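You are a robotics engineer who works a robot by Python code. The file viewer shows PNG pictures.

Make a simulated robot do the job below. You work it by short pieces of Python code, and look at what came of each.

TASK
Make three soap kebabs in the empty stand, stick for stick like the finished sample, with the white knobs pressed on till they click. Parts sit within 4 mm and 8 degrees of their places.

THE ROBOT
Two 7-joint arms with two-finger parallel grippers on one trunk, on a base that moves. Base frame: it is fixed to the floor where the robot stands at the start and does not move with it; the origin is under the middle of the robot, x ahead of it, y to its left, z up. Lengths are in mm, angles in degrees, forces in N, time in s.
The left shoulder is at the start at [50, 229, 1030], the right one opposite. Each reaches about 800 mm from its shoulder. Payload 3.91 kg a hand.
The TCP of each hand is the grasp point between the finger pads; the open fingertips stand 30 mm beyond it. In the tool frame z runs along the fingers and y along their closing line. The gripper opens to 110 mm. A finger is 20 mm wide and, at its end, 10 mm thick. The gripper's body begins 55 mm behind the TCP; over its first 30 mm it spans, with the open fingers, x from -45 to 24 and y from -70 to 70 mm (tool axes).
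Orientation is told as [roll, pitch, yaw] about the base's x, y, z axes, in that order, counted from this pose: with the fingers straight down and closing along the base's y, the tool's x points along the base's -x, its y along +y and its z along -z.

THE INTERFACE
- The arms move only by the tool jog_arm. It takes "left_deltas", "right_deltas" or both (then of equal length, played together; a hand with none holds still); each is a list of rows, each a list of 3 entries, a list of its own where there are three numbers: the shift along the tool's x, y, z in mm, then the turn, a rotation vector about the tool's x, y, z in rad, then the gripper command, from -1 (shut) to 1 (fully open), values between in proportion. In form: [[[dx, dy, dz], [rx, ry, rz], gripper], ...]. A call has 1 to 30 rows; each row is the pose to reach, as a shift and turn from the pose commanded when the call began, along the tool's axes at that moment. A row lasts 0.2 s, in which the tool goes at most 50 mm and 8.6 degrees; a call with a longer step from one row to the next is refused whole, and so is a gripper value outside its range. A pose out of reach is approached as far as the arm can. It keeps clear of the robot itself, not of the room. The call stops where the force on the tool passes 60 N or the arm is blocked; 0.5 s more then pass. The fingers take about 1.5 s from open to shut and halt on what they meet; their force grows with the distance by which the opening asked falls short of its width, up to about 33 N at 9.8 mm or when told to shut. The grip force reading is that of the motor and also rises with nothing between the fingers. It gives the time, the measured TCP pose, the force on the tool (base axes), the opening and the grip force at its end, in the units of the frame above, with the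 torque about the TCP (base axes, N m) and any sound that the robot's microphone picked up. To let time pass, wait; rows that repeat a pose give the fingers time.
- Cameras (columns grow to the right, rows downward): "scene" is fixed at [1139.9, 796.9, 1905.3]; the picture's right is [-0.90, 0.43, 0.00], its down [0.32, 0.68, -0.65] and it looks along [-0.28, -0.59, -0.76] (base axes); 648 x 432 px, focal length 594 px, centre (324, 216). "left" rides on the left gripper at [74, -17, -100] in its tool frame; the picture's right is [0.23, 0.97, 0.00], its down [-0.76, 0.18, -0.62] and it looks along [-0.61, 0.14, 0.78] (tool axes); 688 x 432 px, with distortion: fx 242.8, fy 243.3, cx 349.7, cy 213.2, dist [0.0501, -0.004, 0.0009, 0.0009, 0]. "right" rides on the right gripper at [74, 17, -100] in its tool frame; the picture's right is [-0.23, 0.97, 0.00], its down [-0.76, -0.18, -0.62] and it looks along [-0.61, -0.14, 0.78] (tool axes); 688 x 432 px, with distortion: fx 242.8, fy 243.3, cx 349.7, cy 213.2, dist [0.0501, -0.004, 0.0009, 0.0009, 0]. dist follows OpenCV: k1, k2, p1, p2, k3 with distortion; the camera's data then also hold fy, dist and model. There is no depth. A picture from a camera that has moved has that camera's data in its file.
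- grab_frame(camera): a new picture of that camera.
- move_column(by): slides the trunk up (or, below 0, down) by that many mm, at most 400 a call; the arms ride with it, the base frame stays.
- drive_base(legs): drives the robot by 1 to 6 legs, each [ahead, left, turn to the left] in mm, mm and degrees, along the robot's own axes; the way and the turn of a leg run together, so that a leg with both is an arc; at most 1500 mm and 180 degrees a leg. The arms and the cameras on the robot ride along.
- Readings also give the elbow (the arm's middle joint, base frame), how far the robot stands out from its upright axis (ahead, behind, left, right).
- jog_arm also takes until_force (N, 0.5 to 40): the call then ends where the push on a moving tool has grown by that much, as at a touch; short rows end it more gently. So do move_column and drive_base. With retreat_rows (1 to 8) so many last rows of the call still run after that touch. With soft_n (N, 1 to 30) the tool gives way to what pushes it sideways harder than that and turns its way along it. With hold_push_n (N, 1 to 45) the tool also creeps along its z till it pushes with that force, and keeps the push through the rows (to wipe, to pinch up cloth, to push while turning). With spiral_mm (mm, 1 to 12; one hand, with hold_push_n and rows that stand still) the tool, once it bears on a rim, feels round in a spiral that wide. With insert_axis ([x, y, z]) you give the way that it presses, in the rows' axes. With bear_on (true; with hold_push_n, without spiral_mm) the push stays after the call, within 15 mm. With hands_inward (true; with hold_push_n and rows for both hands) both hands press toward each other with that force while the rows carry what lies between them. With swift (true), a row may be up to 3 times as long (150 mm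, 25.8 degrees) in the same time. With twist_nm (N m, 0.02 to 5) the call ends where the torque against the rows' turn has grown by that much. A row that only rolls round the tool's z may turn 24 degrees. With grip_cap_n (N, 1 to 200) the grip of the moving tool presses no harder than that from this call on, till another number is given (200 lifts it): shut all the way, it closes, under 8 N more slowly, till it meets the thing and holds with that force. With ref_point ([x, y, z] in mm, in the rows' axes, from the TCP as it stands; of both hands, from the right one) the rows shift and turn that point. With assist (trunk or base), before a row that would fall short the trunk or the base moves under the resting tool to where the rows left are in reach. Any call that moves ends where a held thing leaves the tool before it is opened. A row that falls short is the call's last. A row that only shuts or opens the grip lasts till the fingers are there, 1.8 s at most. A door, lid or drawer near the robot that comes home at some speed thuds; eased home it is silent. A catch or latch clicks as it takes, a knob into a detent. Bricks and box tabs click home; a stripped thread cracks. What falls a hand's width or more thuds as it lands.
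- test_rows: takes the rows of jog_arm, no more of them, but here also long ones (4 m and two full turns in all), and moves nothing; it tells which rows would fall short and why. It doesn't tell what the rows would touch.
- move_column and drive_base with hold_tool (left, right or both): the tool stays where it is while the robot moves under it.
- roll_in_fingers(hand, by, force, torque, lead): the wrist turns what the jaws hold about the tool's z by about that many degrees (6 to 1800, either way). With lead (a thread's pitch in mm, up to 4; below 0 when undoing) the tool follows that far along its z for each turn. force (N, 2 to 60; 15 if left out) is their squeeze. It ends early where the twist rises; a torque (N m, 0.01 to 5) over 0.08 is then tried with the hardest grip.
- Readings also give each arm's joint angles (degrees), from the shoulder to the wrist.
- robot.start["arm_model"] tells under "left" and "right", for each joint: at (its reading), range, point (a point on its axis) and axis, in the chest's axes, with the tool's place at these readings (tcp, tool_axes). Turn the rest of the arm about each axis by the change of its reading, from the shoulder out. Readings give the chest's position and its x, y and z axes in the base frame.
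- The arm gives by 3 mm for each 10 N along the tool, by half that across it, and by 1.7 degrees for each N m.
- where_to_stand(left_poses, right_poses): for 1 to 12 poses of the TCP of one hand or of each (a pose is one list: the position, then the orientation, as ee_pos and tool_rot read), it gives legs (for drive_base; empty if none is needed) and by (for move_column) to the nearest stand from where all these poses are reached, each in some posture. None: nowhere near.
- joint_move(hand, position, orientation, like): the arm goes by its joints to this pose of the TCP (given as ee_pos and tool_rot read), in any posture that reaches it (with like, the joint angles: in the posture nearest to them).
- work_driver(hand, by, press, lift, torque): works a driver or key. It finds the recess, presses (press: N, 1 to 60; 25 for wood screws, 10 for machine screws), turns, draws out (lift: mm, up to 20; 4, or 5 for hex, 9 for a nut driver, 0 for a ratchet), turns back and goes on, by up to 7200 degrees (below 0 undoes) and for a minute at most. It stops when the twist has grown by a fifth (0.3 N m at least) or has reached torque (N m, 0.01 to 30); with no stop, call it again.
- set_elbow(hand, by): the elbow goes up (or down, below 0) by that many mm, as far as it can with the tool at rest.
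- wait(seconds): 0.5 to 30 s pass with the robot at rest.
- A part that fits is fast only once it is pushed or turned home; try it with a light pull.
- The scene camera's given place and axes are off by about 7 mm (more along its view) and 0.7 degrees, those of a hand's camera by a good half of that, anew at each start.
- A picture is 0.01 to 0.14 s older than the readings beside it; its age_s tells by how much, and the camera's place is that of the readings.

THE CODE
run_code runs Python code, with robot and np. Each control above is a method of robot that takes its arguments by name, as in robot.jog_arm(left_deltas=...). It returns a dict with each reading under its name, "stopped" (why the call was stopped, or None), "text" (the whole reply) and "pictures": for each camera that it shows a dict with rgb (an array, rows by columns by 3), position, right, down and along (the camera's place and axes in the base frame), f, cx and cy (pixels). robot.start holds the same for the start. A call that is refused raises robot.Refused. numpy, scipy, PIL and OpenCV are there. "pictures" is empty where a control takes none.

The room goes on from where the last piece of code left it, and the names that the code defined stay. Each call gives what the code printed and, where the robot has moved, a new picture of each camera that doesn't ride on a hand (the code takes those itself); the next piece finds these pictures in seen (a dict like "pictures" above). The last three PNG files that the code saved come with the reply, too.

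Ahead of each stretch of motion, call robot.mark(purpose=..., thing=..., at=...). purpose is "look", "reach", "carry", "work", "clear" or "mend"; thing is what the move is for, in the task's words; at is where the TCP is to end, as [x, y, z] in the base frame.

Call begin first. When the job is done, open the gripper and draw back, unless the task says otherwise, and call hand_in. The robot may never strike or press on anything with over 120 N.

Request:
begin()

```text
The code runs in /workdir/runs/start0.
time_s: 0.0
left_ee_pos: [379.4, 171.2, 1167.2]
left_tool_rot: [0.1, 0.0, 0.1]
left_force: [-0.2, 0.2, 0.1]
left_ft_torque: [0.01, -0.03, 0.03]
left_grip_width: 109.9
left_grasp_force: 0.1
left_joint angles: [135.9, 35.9, -91.6, 87.5, 128.6, -115.2, 60.1]
left_elbow: [233.2, 394.0, 1220.1]
right_ee_pos: [387.4, -151.8, 1121.4]
right_tool_rot: [0.0, 0.0, 0.0]
right_force: [-0.3, -0.2, -0.1]
right_ft_torque: [0.0, -0.03, -0.03]
right_grip_width: 110.1
right_grasp_force: 0.1
right_joint angles: [122.3, 35.5, -79.8, 93.8, -59.2, 115.2, -112.2]
right_elbow: [271.7, -394.2, 1172.1]
trunk travel left (down, up): [-250.0, 253.0]
robot x, y, heading: [1.9, 2.8, -0.0]
stands out: [433.0, 295.0, 457.0, 459.0]
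chest position: [-0.6, 0.9, 1029.6]
chest axes: [[1.0, 0.0, 0.0], [0.0, 1.0, 0.0], [0.0, 0.0, 1.0]]
at 0 s; pictures: scene
```

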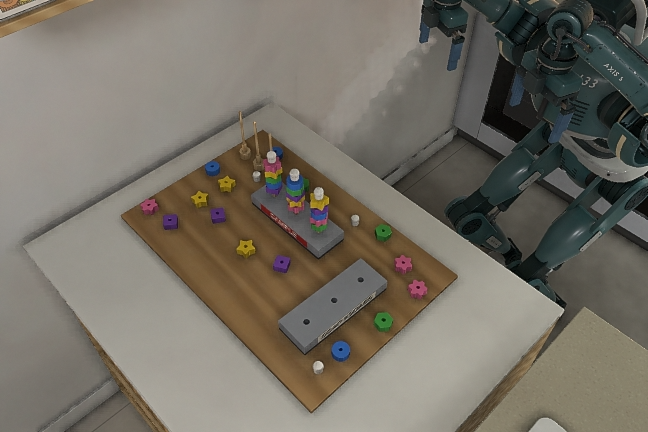

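```python
from PIL import Image
import cv2, json
print(robot.start.keys())
print({k:v for k,v in robot.start.items() if k not in('pictures',)})
s=robot.start['pictures']['scene']
print({k:v for k,v in s.items() if k!='rgb'})
im=Image.fromarray(s['rgb']).crop((110,90,470,420)).resize((1440,1320),Image.LANCZOS); im.save('s.png')
for c in ('left','right'):
    r=robot.grab_frame(camera=c); p=r['pictures'][c]
    print({k:v for k,v in p.items() if k!='rgb'})
    Image.fromarray(p['rgb']).resize((1376,864),Image.LANCZOS).save(c+'.png')
```

```text
dict_keys(['stopped', 'text', 'time_s', 'left_ee_pos', 'left_tool_rot', 'left_force', 'left_ft_torque', 'left_grip_width', 'left_grasp_force', 'left_joint angles', 'left_elbow', 'right_ee_pos', 'right_tool_rot', 'right_force', 'right_ft_torque', 'right_grip_width', 'right_grasp_force', 'right_joint angles', 'right_elbow', 'trunk travel left (down, up)', 'robot x, y, heading', 'stands out', 'chest position', 'chest axes', 'pictures', 'arm_model'])
{'stopped': None, 'text': 'time_s: 0.0\nleft_ee_pos: [379.4, 171.2, 1167.2]\nleft_tool_rot: [0.1, 0.0, 0.1]\nleft_force: [-0.2, 0.2, 0.1]\nleft_ft_torque: [0.01, -0.03, 0.03]\nleft_grip_width: 109.9\nleft_grasp_force: 0.1\nleft_joint angles: [135.9, 35.9, -91.6, 87.5, 128.6, -115.2, 60.1]\nleft_elbow: [233.2, 394.0, 1220.1]\nright_ee_pos: [387.4, -151.8, 1121.4]\nright_tool_rot: [0.0, 0.0, 0.0]\nright_force: [-0.3, -0.2, -0.1]\nright_ft_torque: [0.0, -0.03, -0.03]\nright_grip_width: 110.1\nright_grasp_force: 0.1\nright_joint angles: [122.3, 35.5, -79.8, 93.8, -59.2, 115.2, -112.2]\nright_elbow: [271.7, -394.2, 1172.1]\ntrunk travel left (down, up): [-250.0, 253.0]\nrobot x, y, heading: [1.9, 2.8, -0.0]\nstands out: [433.0, 295.0, 457.0, 459.0]\nchest position: [-0.6, 0.9, 1029.6]\nchest axes: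 [[1.0, 0.0, 0.0], [0.0, 1.0, 0.0], [0.0, 0.0, 1.0]]', 'time_s': 0.0, 'left_ee_pos': [379.4, 171.2, 1167.2], 'left_tool_rot': [0.1, 0.0, 0.1], 'left_force': [-0.2, 0.2, 0.1], 'left_ft_torque': [0.01, -0.03, 0.03], 'left_grip_width': 109.9, 'left_grasp_force': 0.1, 'left_joint angles': [135.9, 35.9, -91.6, 87.5, 128.6, -115.2, 60.1], 'left_elbow': [233.2, 394.0, 1220.1], 'right_ee_pos': [387.4, -151.8, 1121.4], 'right_tool_rot': [0.0, 0.0, 0.0], 'right_force': [-0.3, -0.2, -0.1], 'right_ft_torque': [0.0, -0.03, -0.03], 'right_grip_width': 110.1, 'right_grasp_force': 0.1, 'right_joint angles': [122.3, 35.5, -79.8, 93.8, -59.2, 115.2, -112.2], 'right_elbow': [271.7, -394.2, 1172.1], 'trunk travel left (down, up)': [-250.0, 253.0], 'robot x, y, heading': [1.9, 2.8, -0.0], 'stands out': [433.0, 295.0, 457.0, 459.0], 'chest position': [-0.6, 0.9, 1029.6], 'chest axes': [[1.0, 0.0, 0.0], [0.0, 1.0, 0.0], [0.0, 0.0, 1.0]], 'arm_model': {'left': {'at': [135.94, 35.86, -91.64, 87.52, 128.61, -115.17, 60.1], 'range': [[-66.0, 170.0], [-23.0, 147.0], [-147.0, 147.0], [2.0, 144.0], [-164.0, 164.0], [-115.0, 115.0], [-172.0, 172.0]], 'point': [[50.0, 164.6, 0.0], [50.0, 229.0, 0.0], [102.4, 283.5, 54.2], [233.3, 394.4, 188.6], [287.5, 331.5, 240.7], [379.7, 171.6, 327.6], [379.7, 171.6, 272.6]], 'axis': [[0.0, -1.0, 0.0], [-0.7186, 0.0, 0.6954], [-0.5636, -0.5858, -0.5824], [0.7067, 0.0232, -0.7072], [-0.4518, 0.784, -0.4257], [-0.8665, -0.4993, 0.0002], [-0.0001, 0.0006, 1.0]], 'slides': [False, False, False, False, False, False, False], 'tcp': [379.7, 171.5, 137.6], 'tool_axes': [[-1.0, -0.001, -0.0001], [-0.001, 1.0, -0.0006], [0.0001, -0.0006, -1.0]]}, 'right': {'at': [122.31, 35.46, -79.77, 93.79, -59.16, 115.16, -112.17], 'range': [[-66.0, 170.0], [-23.0, 147.0], [-147.0, 147.0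], [2.0, 144.0], [-164.0, 164.0], [-115.0, 115.0], [-172.0, 172.0]], 'point': [[50.0, -164.6, 0.0], [50.0, -229.0, 0.0], [114.0, -283.0, 40.5], [271.2, -392.8, 144.0], [318.2, -322.9, 194.2], [387.8, -151.9, 280.9], [387.8, -151.9, 225.9]], 'axis': [[0.0, -1.0, 0.0], [0.5344, 0.0, -0.8452], [0.6885, -0.5801, 0.4353], [-0.613, -0.1446, 0.7768], [0.3413, 0.8382, 0.4253], [-0.9261, 0.3773, -0.0006], [0.0006, 0.0, -1.0]], 'slides': [False, False, False, False, False, False, False], 'tcp': [387.9, -151.9, 90.9], 'tool_axes': [[-1.0, -0.0001, -0.0006], [-0.0001, 1.0, 0.0], [0.0006, 0.0, -1.0]]}}}
{'position': array([1139.9,  796.9, 1905.3]), 'right': array([-0.9047,  0.426 ,  0.    ]), 'down': array([ 0.3223,  0.6844, -0.654 ]), 'along': array([-0.2786, -0.5917, -0.7565]), 'f': 593.5, 'cx': 324.0, 'cy': 216.0, 'age_s': 0.04}
{'position': array([ 307.6,  154.2, 1267.4]), 'right': array([-0.2274,  0.9738, -0.0012]), 'down': array([0.7606, 0.1783, 0.6243]), 'along': array([ 0.6082,  0.1411, -0.7812]), 'f': 242.8, 'cx': 349.7, 'cy': 213.2, 'fy': 243.3, 'dist': array([ 0.0501, -0.004 ,  0.0009,  0.0009,  0.    ]), 'model': 'radial', 'age_s': 0.045}
{'position': array([ 313.8, -134.3, 1222. ]), 'right': array([0.2271, 0.9739, 0.001 ]), 'down': array([ 0.7614, -0.1783,  0.6233]), 'along': array([ 0.6072, -0.1408, -0.782 ]), 'f': 242.8, 'cx': 349.7, 'cy': 213.2, 'fy': 243.3, 'dist': array([ 0.0501, -0.004 ,  0.0009,  0.0009,  0.    ]), 'model': 'radial', 'age_s': 0.02}
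at 0 s; pictures: s.png, left.png, right.png
```

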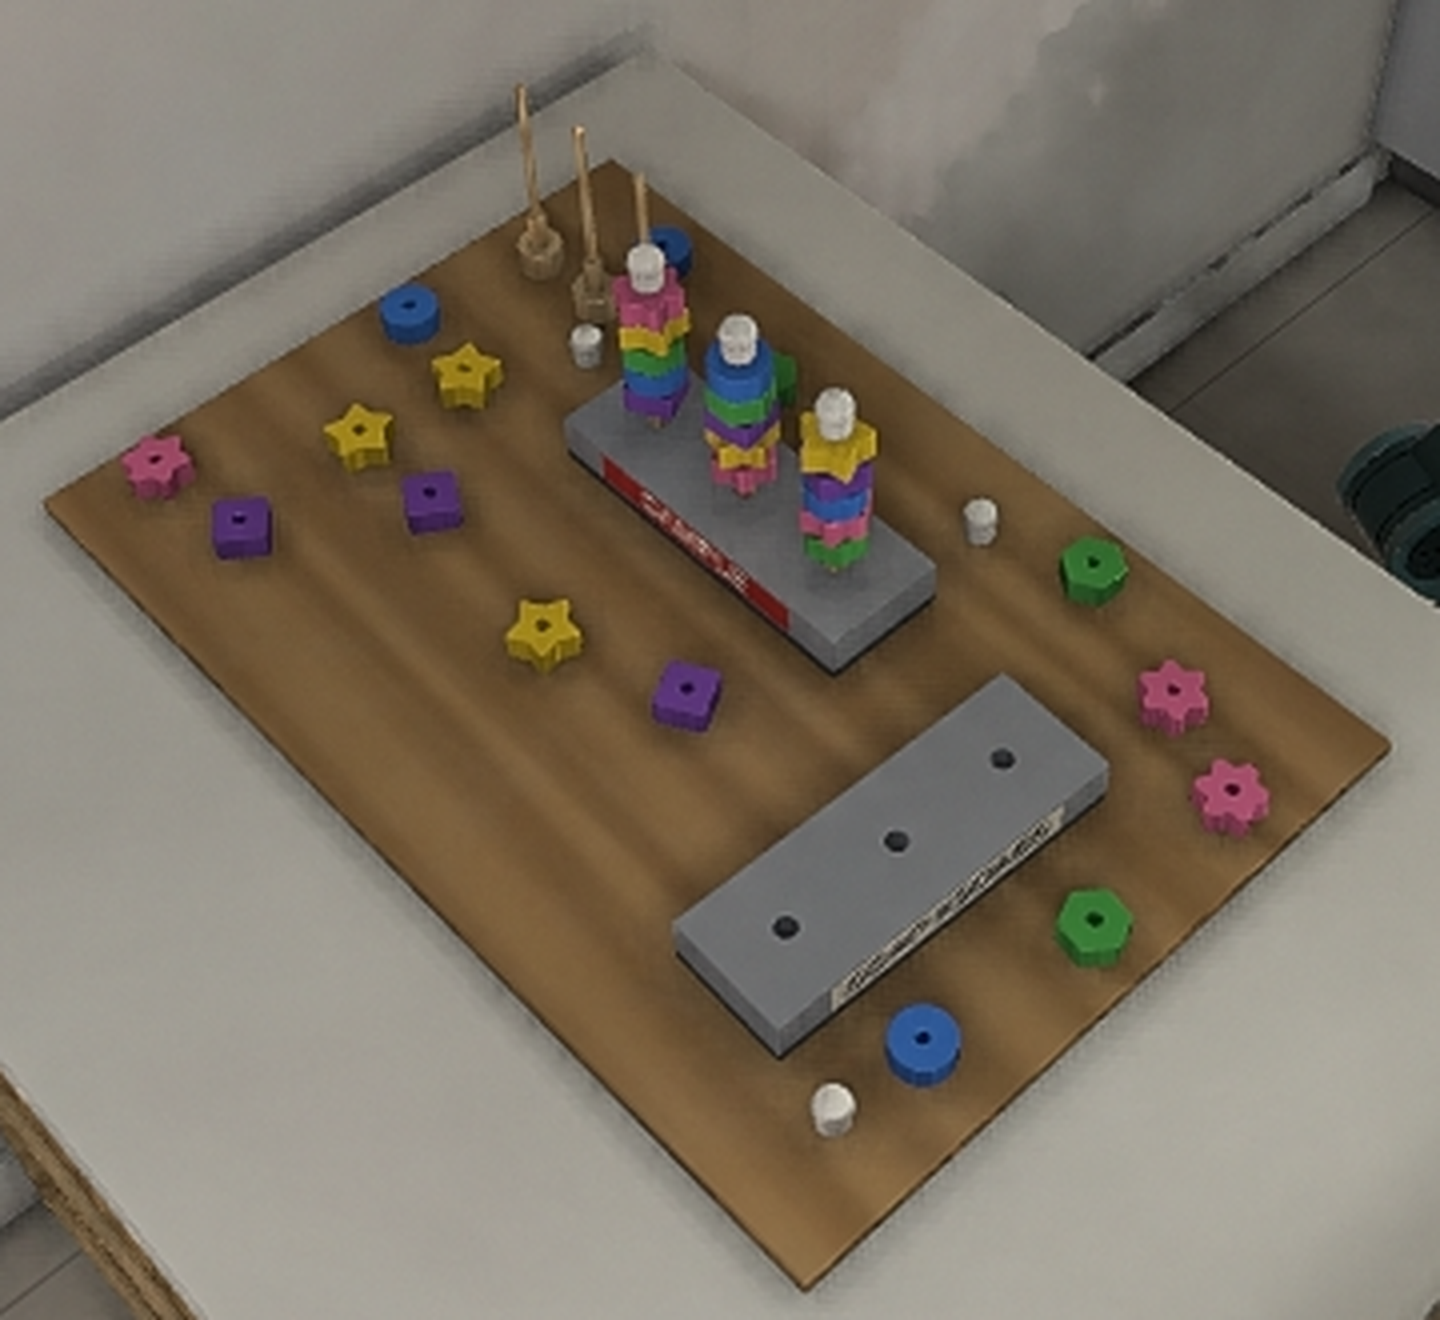

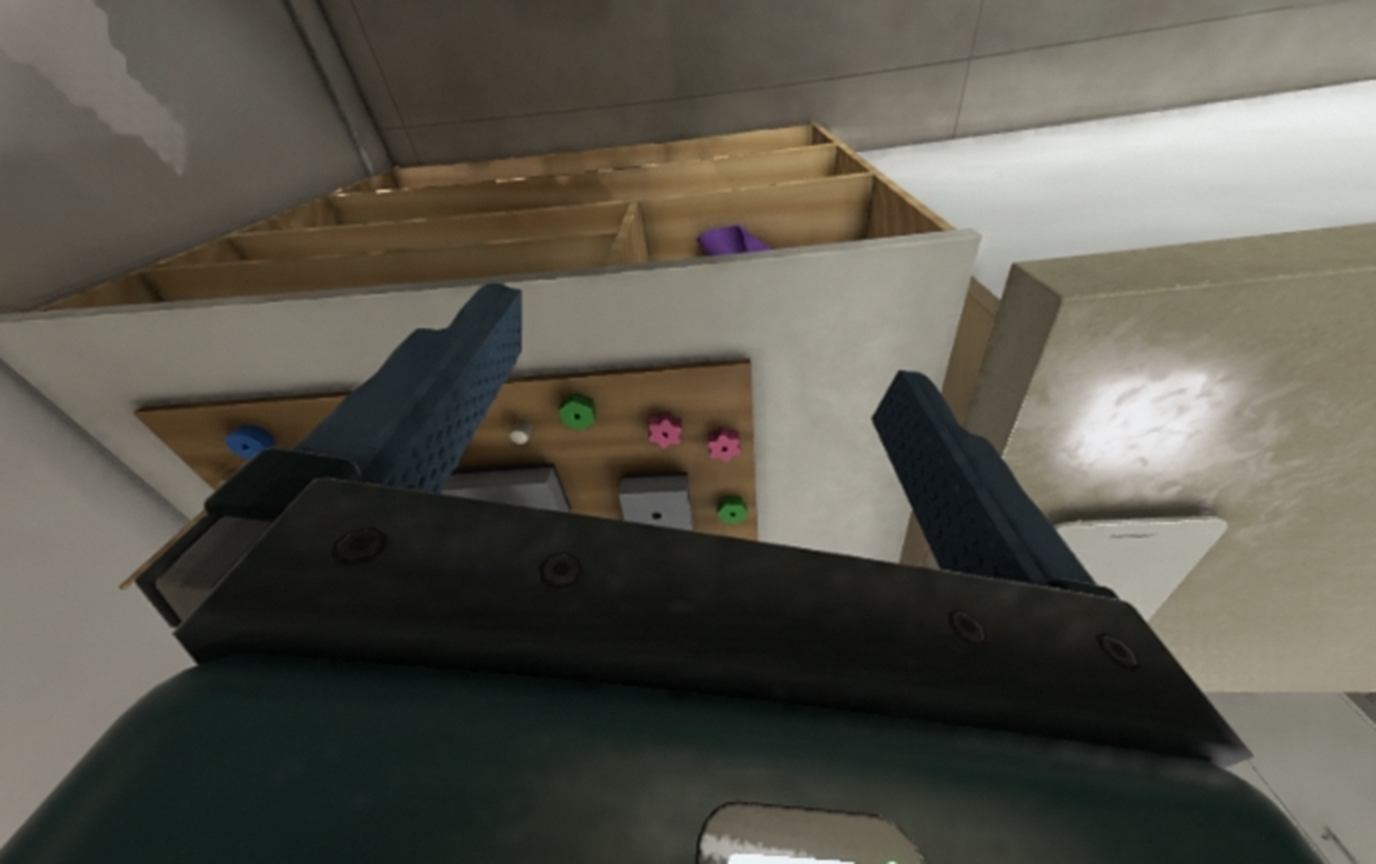

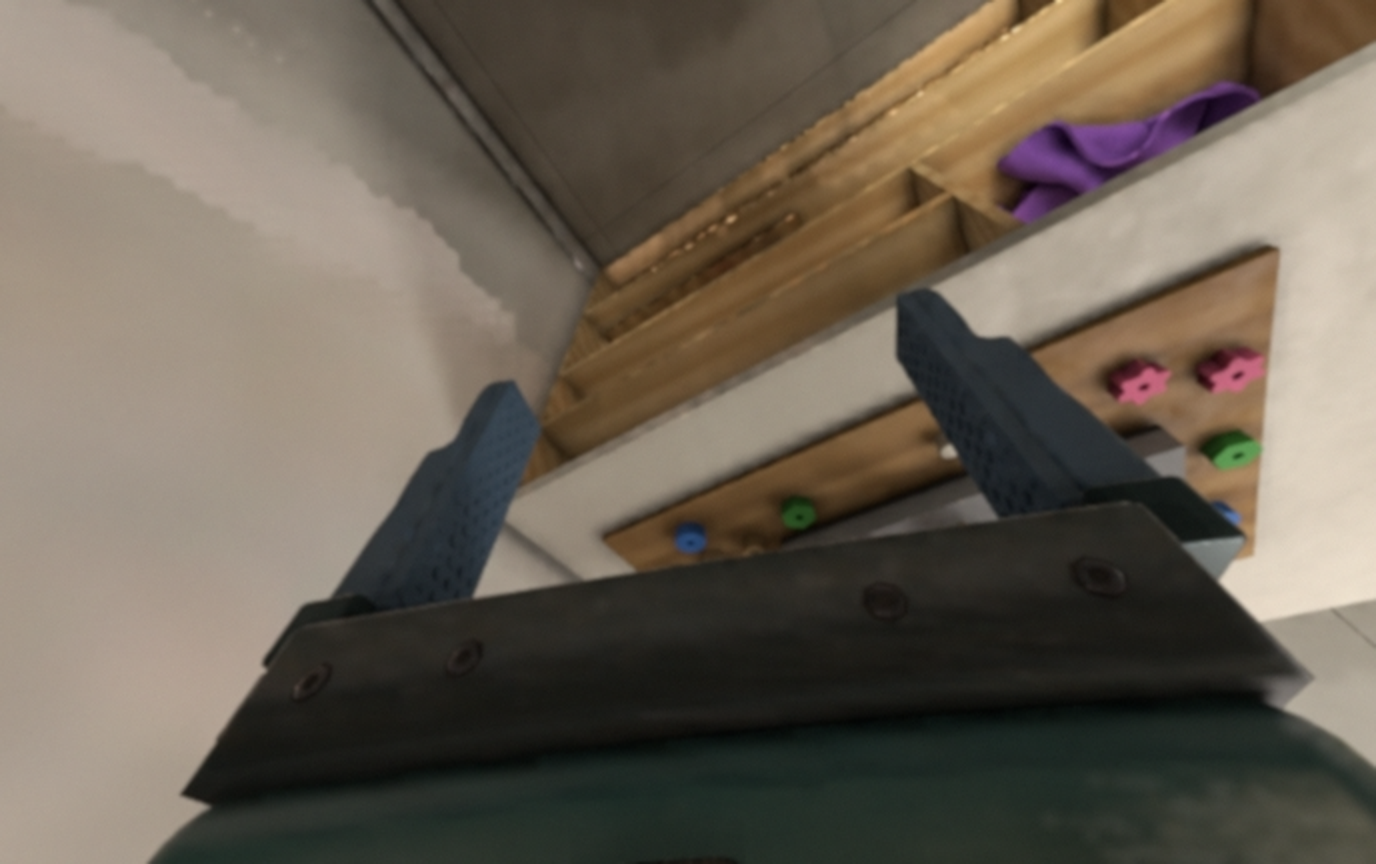

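```python
from scipy.spatial.transform import Rotation as Rot
from scipy.optimize import least_squares
def ray(p,u,v):
    if 'dist' in p and p.get('dist') is not None:
        K=np.array([[p['f'],0,p['cx']],[0,p['fy'],p['cy']],[0,0,1.]])
        x,y=cv2.undistortPoints(np.array([[[u,v]]],float),K,np.array(p['dist'],float))[0,0]
    else:
        x,y=(u-p['cx'])/p['f'],(v-p['cy'])/p['f']
    d=x*np.array(p['right'])+y*np.array(p['down'])+np.array(p['along'])
    return np.array(p['position'],float),d/np.linalg.norm(d)
def proj(p,P):
    P=np.atleast_2d(np.array(P,float))-p['position']
    c=np.stack([P@p['right'],P@p['down'],P@p['along']],1)
    x,y=c[:,0]/c[:,2],c[:,1]/c[:,2]
    if p.get('dist') is not None:
        k1,k2,p1,p2,k3=p['dist']; r2=x*x+y*y; k=1+k1*r2+k2*r2*r2
        x,y=x*k+2*p1*x*y+p2*(r2+2*x*x), y*k+p1*(r2+2*y*y)+2*p2*x*y
    return np.stack([p['f']*x+p['cx'],p.get('fy',p['f'])*y+p['cy']],1)
def onz(p,u,v,z):
    o,d=ray(p,u,v); return o+d*(z-o[2])/d[2]
def tri(rs):
    A=np.zeros((3,3));b=np.zeros(3)
    for o,d in rs:
        M=np.eye(3)-np.outer(d,d);A+=M;b+=M@o
    X=np.linalg.solve(A,b)
    return X,[round(float(np.linalg.norm(np.cross(X-o,d))),1) for o,d in rs]
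S0=s
L0=robot.grab_frame(camera='left')['pictures']['left']; R0=robot.grab_frame(camera='right')['pictures']['right']
sc=lambda u,v:(110+u/4-.5,90+v/4-.5)
h=lambda u,v:(u/2-.5,v/2-.5)
pts={'g1':((1092,562),(577,416),None),'p1':((1173,691),(665,435),(1144,386)),'p2':((1233,790),(724,449),(1239,375)),'g2':((1094,919),(733,514),(1238,455)),'h1':((1002,759),(656,515),None),'b':((663,247),(245,447),(690,542)),'c1':((1390,745),(750,360),(1277,250)),'c2':((612,160),(137,409),(604,536))}
np.set_printoptions(precision=1,suppress=True,linewidth=160)
for k,(a,b,c) in pts.items():
    rs=[ray(S0,*sc(*a)),ray(L0,*h(*b))]+([ray(R0,*h(*c))] if c else [])
    print(k,tri(rs), tri(rs[1:]) if c else '')
# average several scene frames
fr=[robot.grab_frame(camera='scene')['pictures']['scene']['rgb'].astype(float) for i in range(8)]
avgS=np.mean(fr,0).astype(np.uint8)
Image.fromarray(avgS).crop((225,100,355,265)).resize((1040,1320),Image.BICUBIC).save('s.png')
```

```text
g1 (array([649.3,  86.8, 858.3]), [12.1, 12.1]) 
p1 (array([648.5, 184.8, 857. ]), [14.4, 8.4, 7.5]) (array([649.9, 193.7, 849.2]), [2.2, 2.2])
p2 (array([652.2, 253.4, 858.1]), [13.5, 7.7, 7.2]) (array([652.7, 262.2, 851.9]), [2.1, 2.1])
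g2 (array([755.9, 291.7, 856.8]), [14.9, 8.6, 7.6]) (array([758.4, 302.2, 849.5]), [2.1, 2.1])
h1 (array([764.3, 194.6, 876.2]), [11.1, 11.1]) 
b (array([ 773.9, -258. ,  854.2]), [14.9, 8.3, 7.0]) (array([ 777.8, -255.2,  844.9]), [0.5, 0.5])
c1 (array([549.3, 252.9, 838. ]), [13.3, 9.1, 4.8]) (array([549.7, 263.1, 829.6]), [0.0, 0.0])
c2 (array([ 766.1, -370.3,  831.7]), [18.4, 9.5, 9.0]) (array([ 767.1, -365.4,  823.2]), [0.1, 0.1])
at 0 s; pictures: s.png
```

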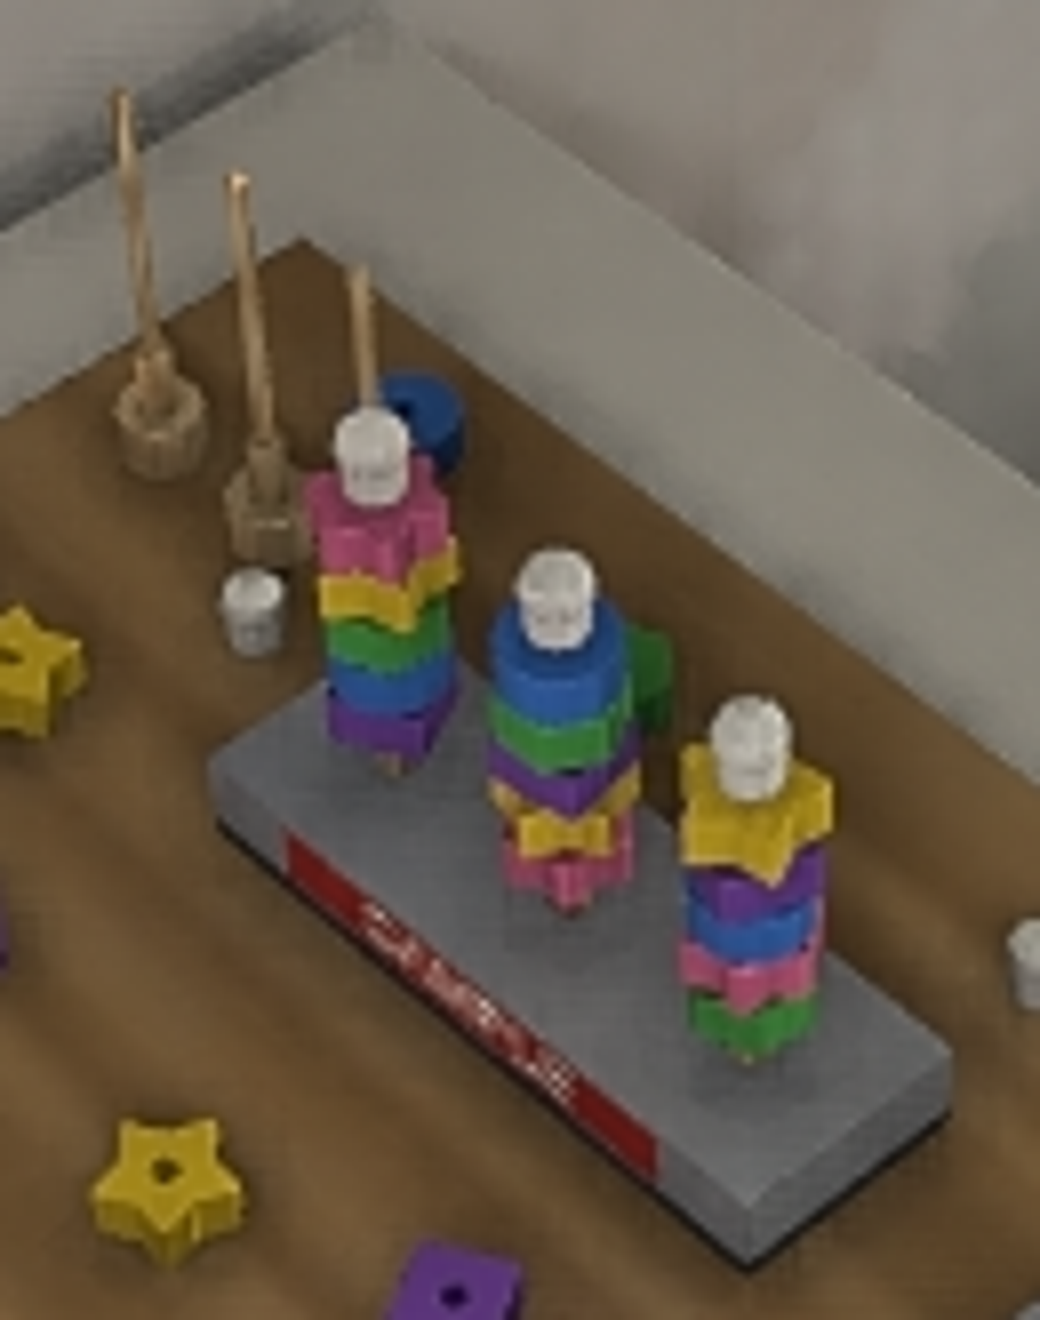

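```python
def adj(p,x):
    q=dict(p); R=Rot.from_rotvec(x[3:6]).as_matrix()
    q['position']=np.array(p['position'])+x[:3]
    for k in('right','down','along'): q[k]=R@np.array(p[k])
    return q
keys=list(pts)
def res(x):
    cs=[adj(S0,x[0:6]),adj(L0,x[6:12]),adj(R0,x[12:18])]; r=[]
    for i,k in enumerate(keys):
        X=x[18+3*i:21+3*i]; a,b,c=pts[k]
        r+=list((proj(cs[0],X)[0]-sc(*a))/.4)+list((proj(cs[1],X)[0]-h(*b))/.5)
        if c: r+=list((proj(cs[2],X)[0]-h(*c))/.5)
    Z={k:x[20+3*i] for i,k in enumerate(keys)}
    r+=[(Z['c1']-Z['c2'])/.3]+[(Z[k]-Z['g1'])/.3 for k in('p1','p2','g2','b')]
    r+=list(x[0:3]/7)+list(x[3:6]/.012)
    for o in(6,12): r+=list(x[o:o+3]/2.5)+list(x[o+3:o+6]/.005)
    return np.array(r)
x0=np.concatenate([np.zeros(18)]+[tri([ray(S0,*sc(*pts[k][0])),ray(L0,*h(*pts[k][1]))])[0] for k in keys])
o=least_squares(res,x0); x=o.x
print(o.cost); print(x[:3],np.degrees(x[3:6]),x[6:9],np.degrees(x[9:12]),x[12:15],np.degrees(x[15:18]))
for i,k in enumerate(keys): print(k,x[18+3*i:21+3*i])
Sc=adj(S0,x[:6]); zb=x[20+3*keys.index('c1')]; zt=x[20]; zs=x[20+3*keys.index('h1')]
print(zb,zt,zs)
M={'g1':(1092,562),'p1':(1173,691),'p2':(1233,790),'g2':(1094,919),'b1':(922,1038),'b2':(663,247),'b3':(408,305),'y1':(543,625),'y2':(359,430),'y3':(465,369),'v1':(687,688),'v2':(430,493),'v3':(239,519),'p3':(155,460),'k1':(980,512),'k2':(832,1100),'k3':(585,337)}
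for k,v in M.items(): print(k,onz(Sc,*sc(*v),zt))
for k,v in {'h1':(1002,759),'h2':(896,841),'h3':(786,927),'e1':(1003,673),'e2':(1108,768),'e3':(779,1023),'e4':(675,924),'s1':(567,424),'s2':(833,641),'s3':(935,568)}.items(): print(k,onz(Sc,*sc(*v),zs))
for k,v in {'c3':(808,1287),'c4':(45,503),'st1':(541,262),'st2':(595,305)}.items(): print(k,onz(Sc,*sc(*v),zb))
for k,v in {'t1':(270,103),'t2':(563,310),'t3':(24,246),'w':(585,307),'w2':(470,432),'w3':(647,345)}.items(): print(k,onz(Sc,*v,zb-6))
print(onz(L0,*h(975,232),zb-6),onz(L0,*h(0,318),zb-6))
Image.fromarray(avgS).crop((270,250,400,380)).resize((1300,1300),Image.BICUBIC).save('s.png')
```

```text
11.403526177126095
[-3.8  4.  -0.4] [ 0.7  0.2 -0. ] [-0.2 -0.2  0.3] [-0.3  0.1 -0.1] [ 0.7 -0.3 -0.3] [ 0.  -0.2 -0.1]
g1 [644.7  93.3 852.9]
p1 [647.9 190.2 852.8]
p2 [652.2 259.8 853. ]
g2 [755.9 297.4 852.9]
h1 [760.1 201.1 870.8]
b [ 768.6 -252.   852.9]
c1 [549.5 259.9 831.9]
c2 [ 759.9 -362.3  831.8]
831.8879336217292 852.9088528577402 870.8341108300223
g1 [644.7  92.6 852.9]
p1 [648.3 190.6 852.9]
p2 [652.  259.7 852.9]
g2 [756.4 297.  852.9]
b1 [864.7 319.7 852.9]
b2 [ 768.3 -249.9  852.9]
b3 [ 932.6 -268.1  852.9]
y1 [943.9   3.5 852.9]
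y2 [ 992.2 -179.9  852.9]
y3 [ 918.5 -200.9  852.9]
v1 [887.9  77.1 852.9]
v2 [ 969.8 -115.   852.9]
v3 [1075.8 -142.4  852.9]
p3 [1108.1 -207.3  852.9]
k1 [685.6  32.6 852.9]
k2 [918.3 330.8 852.9]
k3 [ 842.4 -195.8  852.9]
h1 [760.1 201.2 870.8]
h2 [832.4 223.  870.8]
h3 [903.7 244.9 870.8]
e1 [733.9 151.9 870.8]
e2 [712.5 229.6 870.8]
e3 [928.3 291.6 870.8]
e4 [952.9 220.1 870.8]
s1 [ 882.6 -116.5  870.8]
s2 [807.9  93.8 870.8]
s3 [734.8  71.5 870.8]
c3 [963.4 401.7 831.9]
c4 [1174.9 -221.3  831.9]
st1 [ 838.  -291.   831.9]
st2 [ 820.5 -239.6  831.9]
t1 [ 697.6 -466.4  825.9]
t2 [391.3 425.  825.9]
t3 [1394.7 -227.7  825.9]
w [344.1 438.9 825.9]
w2 [716.5 557.3 825.9]
w3 [291.  561.9 825.9]
[386.5 416.  825.9] [ 672.7 -428.9  825.9]
at 0 s; pictures: s.png
```

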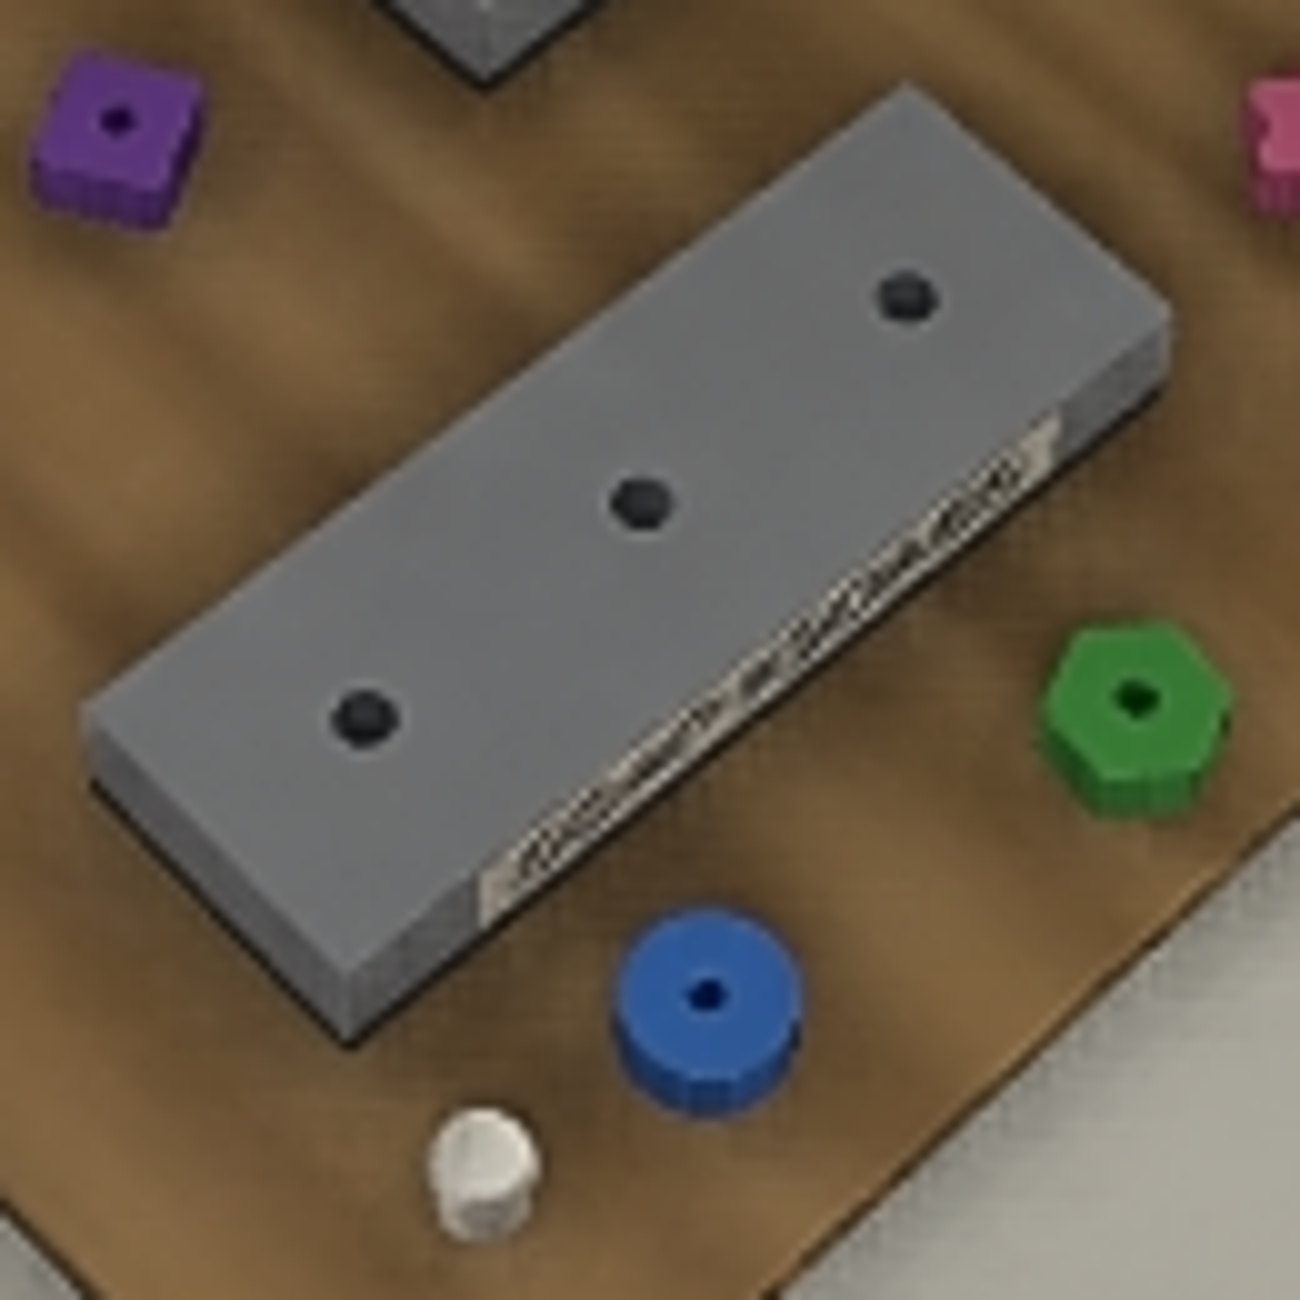

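```python
th=np.radians(18.8); U=np.array([np.cos(th),np.sin(th),0]); V=np.array([-np.sin(th),np.cos(th),0])
uv=lambda P:np.array([P@U,P@V,P[2]])
Image.fromarray(avgS).crop((400,0,648,340)).resize((992,1360),Image.BICUBIC).point(lambda v:min(255,int(255*(v/255)**.7))).save('s.png')
for k,v,z in [('wheelfront',(446,210),80),('wheel',(462,215),80),('wallfloor',(455,135),0),('wallfloor2',(395,187),0),('ovenfloor',(647,250),0)]: P=onz(Sc,*v,z); print(k,P,uv(P))
Lc=adj(L0,x[6:12]); Rc=adj(R0,x[12:18])
print('counter',tri([ray(Sc,585,307),ray(Lc,*h(1060,296))]))
for k,v in [('shelf floor L',(812,125)),('shelf floor R',(395,168))]: P=onz(Lc,*h(*v),0); print(k,P,uv(P)); P=onz(Lc,*h(*v),80); print(k,P,uv(P))
for P in ([903.7,244.9,1030],[1108,-207,865],[838,-291,930]):
    for hand in('left_poses','right_poses'):
        r=robot.where_to_stand(**{hand:[P+[0,0,19]]}); print(P,hand,r['text'])
print(robot.test_rows(right_deltas=[[[-300,0,200],[0,0,0],1]])['text'])
```

```text
wheelfront [  -2.1 -410.8   80. ] [-134.4 -388.2   80. ]
wheel [ -46.3 -360.8   80. ] [-160.1 -326.6   80. ]
wallfloor [-350. -847.    0.] [-604.2 -689.     0. ]
wallfloor2 [  78.7 -671.6    0. ] [-141.9 -661.1    0. ]
ovenfloor [-672.8   58.7    0. ] [-618.   272.4    0. ]
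counter (array([400.7, 462.2, 899.5]), [2.7, 2.7])
shelf floor L [408.  421.6   0. ] [522.1 267.6   0. ]
shelf floor L [401.7 404.7  80. ] [510.7 253.7  80. ]
shelf floor R [ 710.2 -482.7    0. ] [ 516.8 -685.8    0. ]
shelf floor R [ 684.8 -442.5   80. ] [ 505.7 -639.6   80. ]
[903.7, 244.9, 1030] left_poses legs: [[225.0, -75.0, 0.0], [0.0, 0.0, -60.0]]
by: 200.0
[903.7, 244.9, 1030] right_poses legs: [[150.0, 150.0, 0.0], [0.0, 0.0, 90.0]]
by: 200.0
[1108, -207, 865] left_poses legs: None
by: None
[1108, -207, 865] right_poses legs: None
by: None
[838, -291, 930] left_poses legs: [[225.0, -300.0, 0.0], [0.0, 0.0, -30.0]]
by: 0.0
[838, -291, 930] right_poses legs: [[225.0, -75.0, 0.0], [0.0, 0.0, 30.0]]
by: 0.0
right hand would fall short: row 1 (row 1: the arm is stretched; short by 49.0 mm and 0.0 degrees; no clear posture reaches the last pose from here; it does with the base 100.0 mm ahead and 0.0 to the left; it does with the tool turned by [0.0, -30.0, 0.0] degrees about the base axes; with assist the robot looks for a place from which the rows are in reach)
at 0 s; pictures: scene, s.png
```

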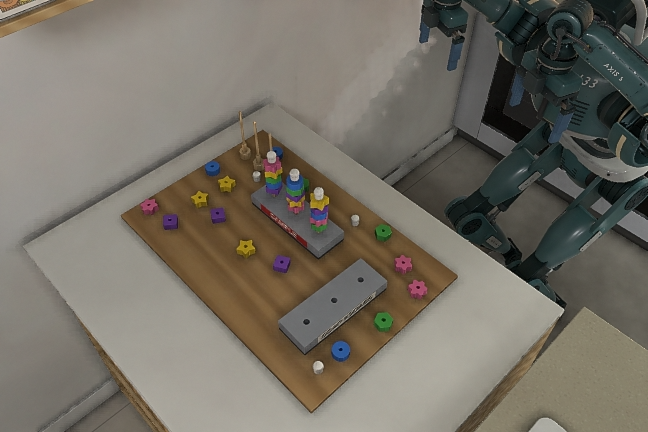

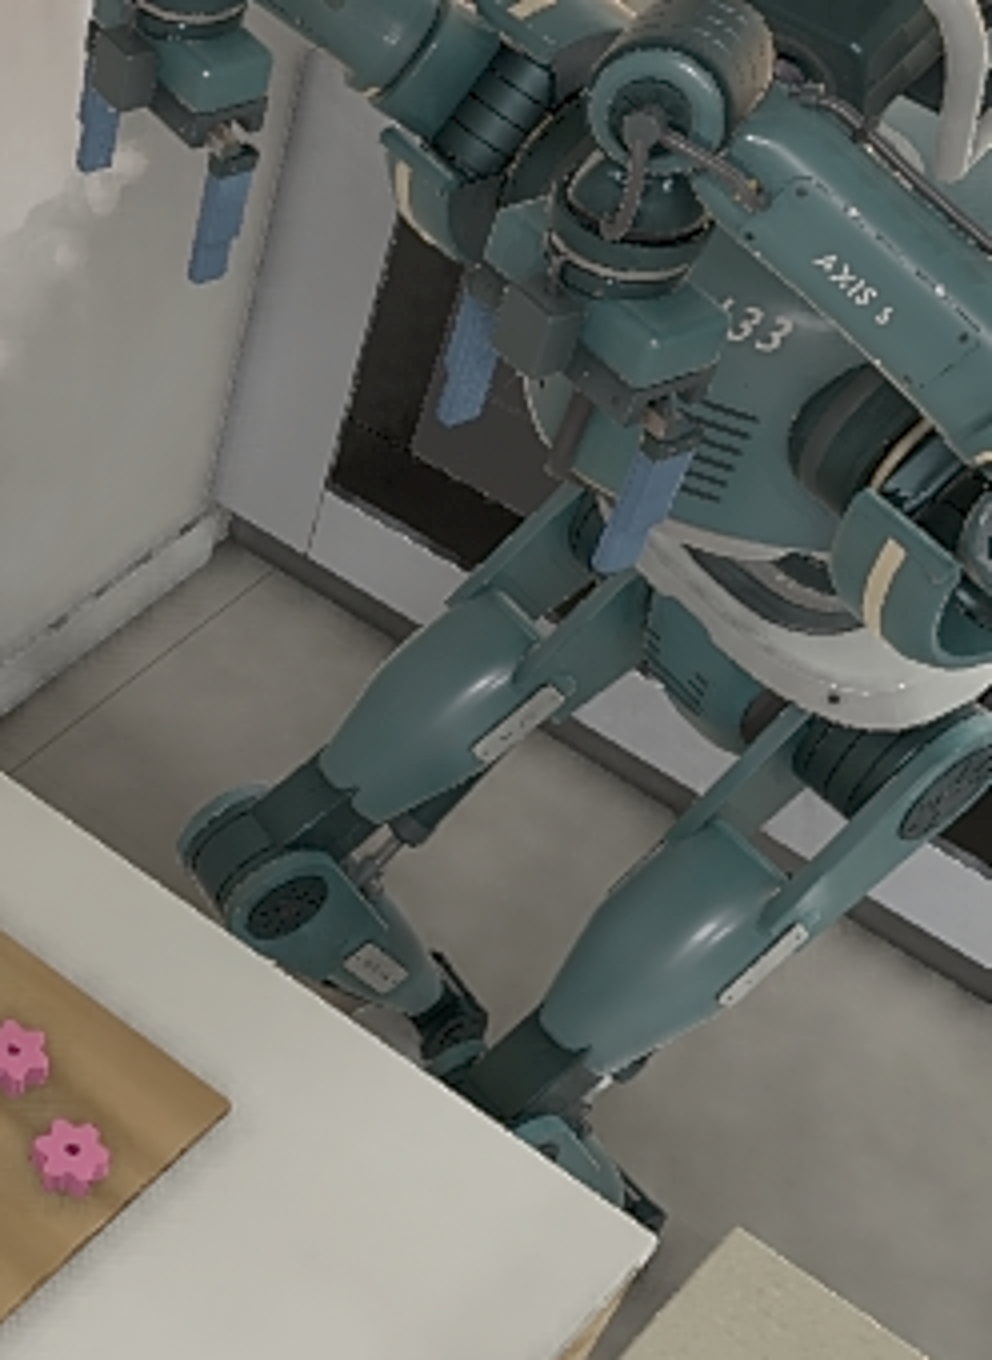

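```python
W=lambda u,v,z:u*U+v*V+np.array([0,0,z])
def stand(r):
    if r['legs'] is None: return None
    p=np.array([1.9,2.8]);hd=0
    for a,l,t in r['legs']:
        c,s_=np.cos(np.radians(hd)),np.sin(np.radians(hd)); p=p+[c*a-s_*l,s_*a+c*l]; hd+=t
    return uv(np.array([*p,0]))[:2],round(hd-18.8),r['by']
for name,(u,v,z) in {'p3':(981,-555,860),'v3':(972,-483,860),'y2':(880,-492,860),'b3':(795,-556,860),'k2':(976,15,860),'h3top':(934,-61,1040)}.items():
    for tilt in(0,20,35,50):
        out=[]
        for hand in('left_poses','right_poses'):
            r=robot.where_to_stand(**{hand:[list(W(u,v,z))+[0,-tilt,19]]}); out.append(stand(r))
        print(name,tilt,out)
```

```text
p3 0 [None, None]
p3 20 [None, None]
p3 35 [(array([ 119. , -354.5]), -79, 0.0), (array([ 167.4, -212.5]), 41, 0.0)]
p3 50 [(array([ 119. , -354.5]), -79, 0.0), (array([ 167.4, -212.5]), 41, 0.0)]
v3 0 [None, None]
v3 20 [(array([ 143.2, -283.5]), -79, 0.0), (array([ 191.5, -141.5]), 41, 0.0)]
v3 35 [(array([ 143.2, -283.5]), -79, 0.0), (array([ 191.5, -141.5]), 41, 0.0)]
v3 50 [(array([ 143.2, -283.5]), -79, 0.0), (array([ 191.5, -141.5]), 41, 0.0)]
y2 0 [(array([ 143.2, -283.5]), -79, 0.0), (array([ 191.5, -141.5]), 41, 0.0)]
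y2 20 [(array([ 143.2, -283.5]), -79, 0.0), (array([ 191.5, -141.5]), 41, 0.0)]
y2 35 [(array([ 191.5, -141.5]), -79, 0.0), (array([ 191.5, -141.5]), 11, 0.0)]
y2 50 [(array([ 119. , -354.5]), -49, 0.0), (array([ 191.5, -141.5]), 11, 0.0)]
b3 0 [(array([ 119. , -354.5]), -79, 0.0), (array([ 167.4, -212.5]), 41, 0.0)]
b3 20 [(array([ 167.4, -212.5]), -79, 0.0), (array([ 191.5, -141.5]), 11, 0.0)]
b3 35 [(array([ 119. , -354.5]), -49, 0.0), (array([ 191.5, -141.5]), -4, 0.0)]
b3 50 [(array([ 143.2, -283.5]), -49, 0.0), (array([ 191.5, -141.5]), -4, 0.0)]
k2 0 [(array([193. ,  95.7]), -79, 0.0), (array([193. ,  95.7]), 71, 0.0)]
k2 20 [(array([193. ,  95.7]), -79, 0.0), (array([193. ,  95.7]), 71, 0.0)]
k2 35 [(array([ 191.5, -141.5]), -49, 0.0), (array([193. ,  95.7]), 41, 0.0)]
k2 50 [(array([ 191.5, -141.5]), -34, 0.0), (array([193. ,  95.7]), 41, 0.0)]
h3top 0 [(array([ 191.5, -141.5]), -79, 200.0), (array([ 191.5, -141.5]), 71, 200.0)]
h3top 20 [(array([ 191.5, -141.5]), -49, 100.0), (array([193. ,  95.7]), 41, 200.0)]
h3top 35 [(array([ 191.5, -141.5]), -34, 100.0), (array([193. ,  95.7]), 41, 0.0)]
h3top 50 [(array([ 191.5, -141.5]), -19, 100.0), (array([168.9,  24.7]), 41, 0.0)]
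at 0 s; pictures: scene
```

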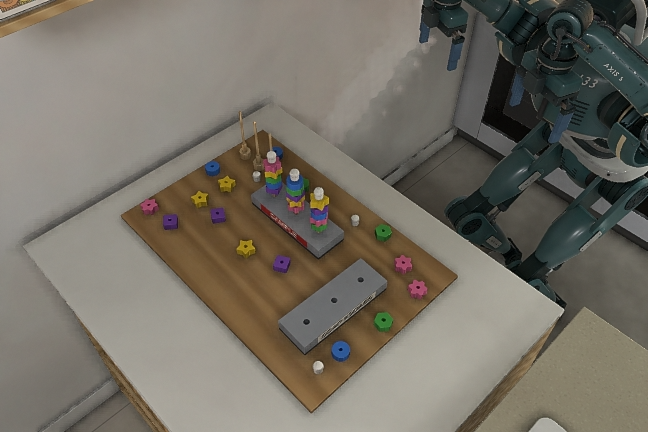

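```python
fr=[robot.grab_frame(camera='scene')['pictures']['scene']['rgb'].astype(float) for i in range(12)]
avgS=np.mean(fr,0).astype(np.uint8)
Image.fromarray(avgS).crop((435,100,648,330)).resize((213*6,230*6),Image.BICUBIC).point(lambda v:min(255,int(255*(v/255)**.55*1.1))).save('s.png')
Image.fromarray(avgS).crop((0,0,300,200)).resize((1200,800),Image.BICUBIC).save('s2.png')
```

```text
at 0 s; pictures: s.png, s2.png
```

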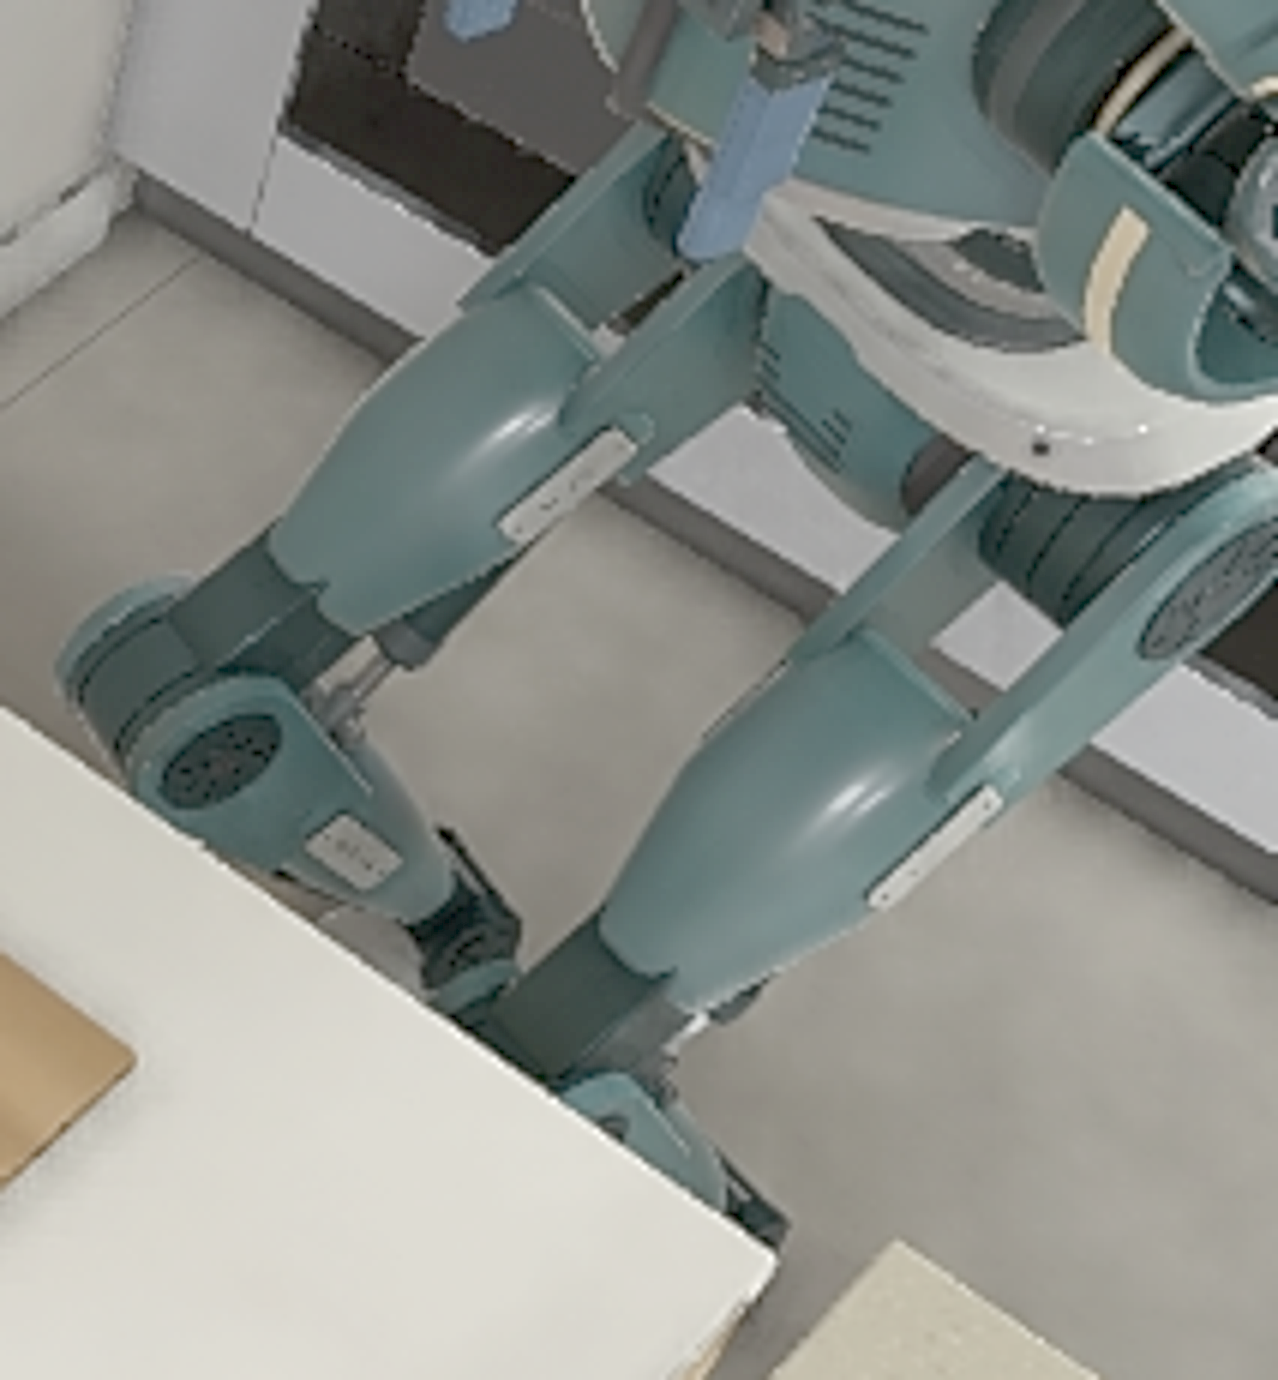

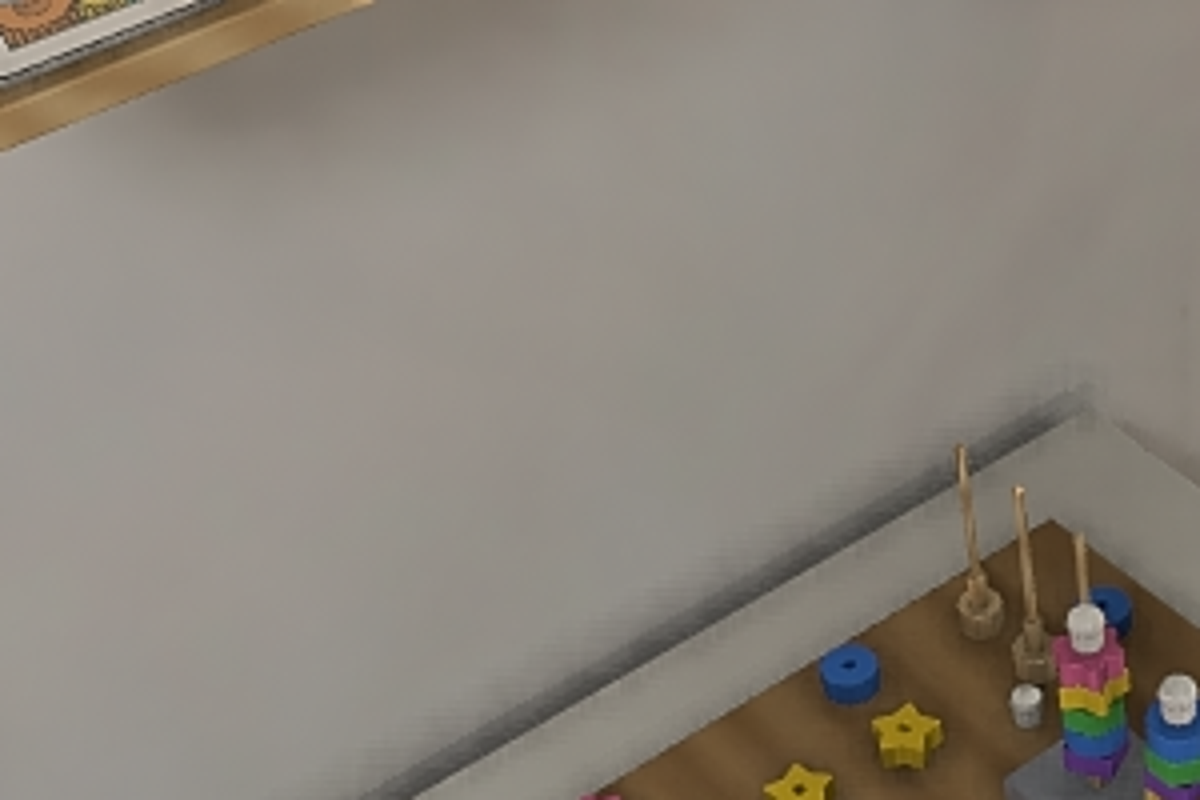

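```python
z6=lambda u,v:(435+u/6-.5,100+v/6-.5)
def sym(a,b):
    o1,d1=ray(Sc,*z6(*a)); o2,d2=ray(Sc,*z6(*b))
    m=np.array([1,-1,1.]); o2=o2*m+[0,2*2.8,0]; d2=d2*m
    return tri([(o1,d1),(o2,d2)])
print(sym((328,582),(603,915)),sym((272,545),(675,970)))
def ony(p,u,v,y):
    o,d=ray(p,u,v); return o+d*(y-o[1])/d[1]
for y in(-40,-60,-80): print('knee cap',y,ony(Sc,*z6(220,762),y))
for y in(-140,-170,-200): print('knee front',y,ony(Sc,*z6(57,665),y))
print('heel',onz(Sc,*z6(445,830),10),onz(Sc,*z6(520,925),10),onz(Sc,*z6(790,1225),10))
def onv(p,u,v,vv):
    o,d=ray(p,u,v); return o+d*(vv-o@V)/(d@V)
print('frame',uv(onv(Sc,0,37,-670)),uv(onv(Sc,93,0,-670)))
for k,v in {'t1':(697.6,-466.4,826),'t2':(391.3,425,826),'t3':(1394.7,-227.7,826)}.items(): print(k,uv(np.array(v)))
```

```text
(array([ 112.2, -116. ,  507.7]), [2.9, 2.9]) (array([ 109. , -157.7,  502.8]), [6.1, 6.1])
knee cap -40 [229.2 -40.  504.5]
knee cap -60 [207.6 -60.  471.2]
knee cap -80 [186.1 -80.  437.9]
knee front -140 [ 260.1 -140.   490. ]
knee front -170 [ 232.2 -170.   444.9]
knee front -200 [ 204.3 -200.   399.8]
heel [-195.8 -222.7   10. ] [-192.2 -136.    10. ] [-200.7  124.    10. ]
frame [1100.6 -670.  1300.5] [ 916.2 -670.  1299.5]
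t1 [ 510.1 -666.3  826. ]
t2 [507.4 276.2 826. ]
t3 [1246.9 -665.   826. ]
at 0 s; pictures: none, as the robot has not moved
```

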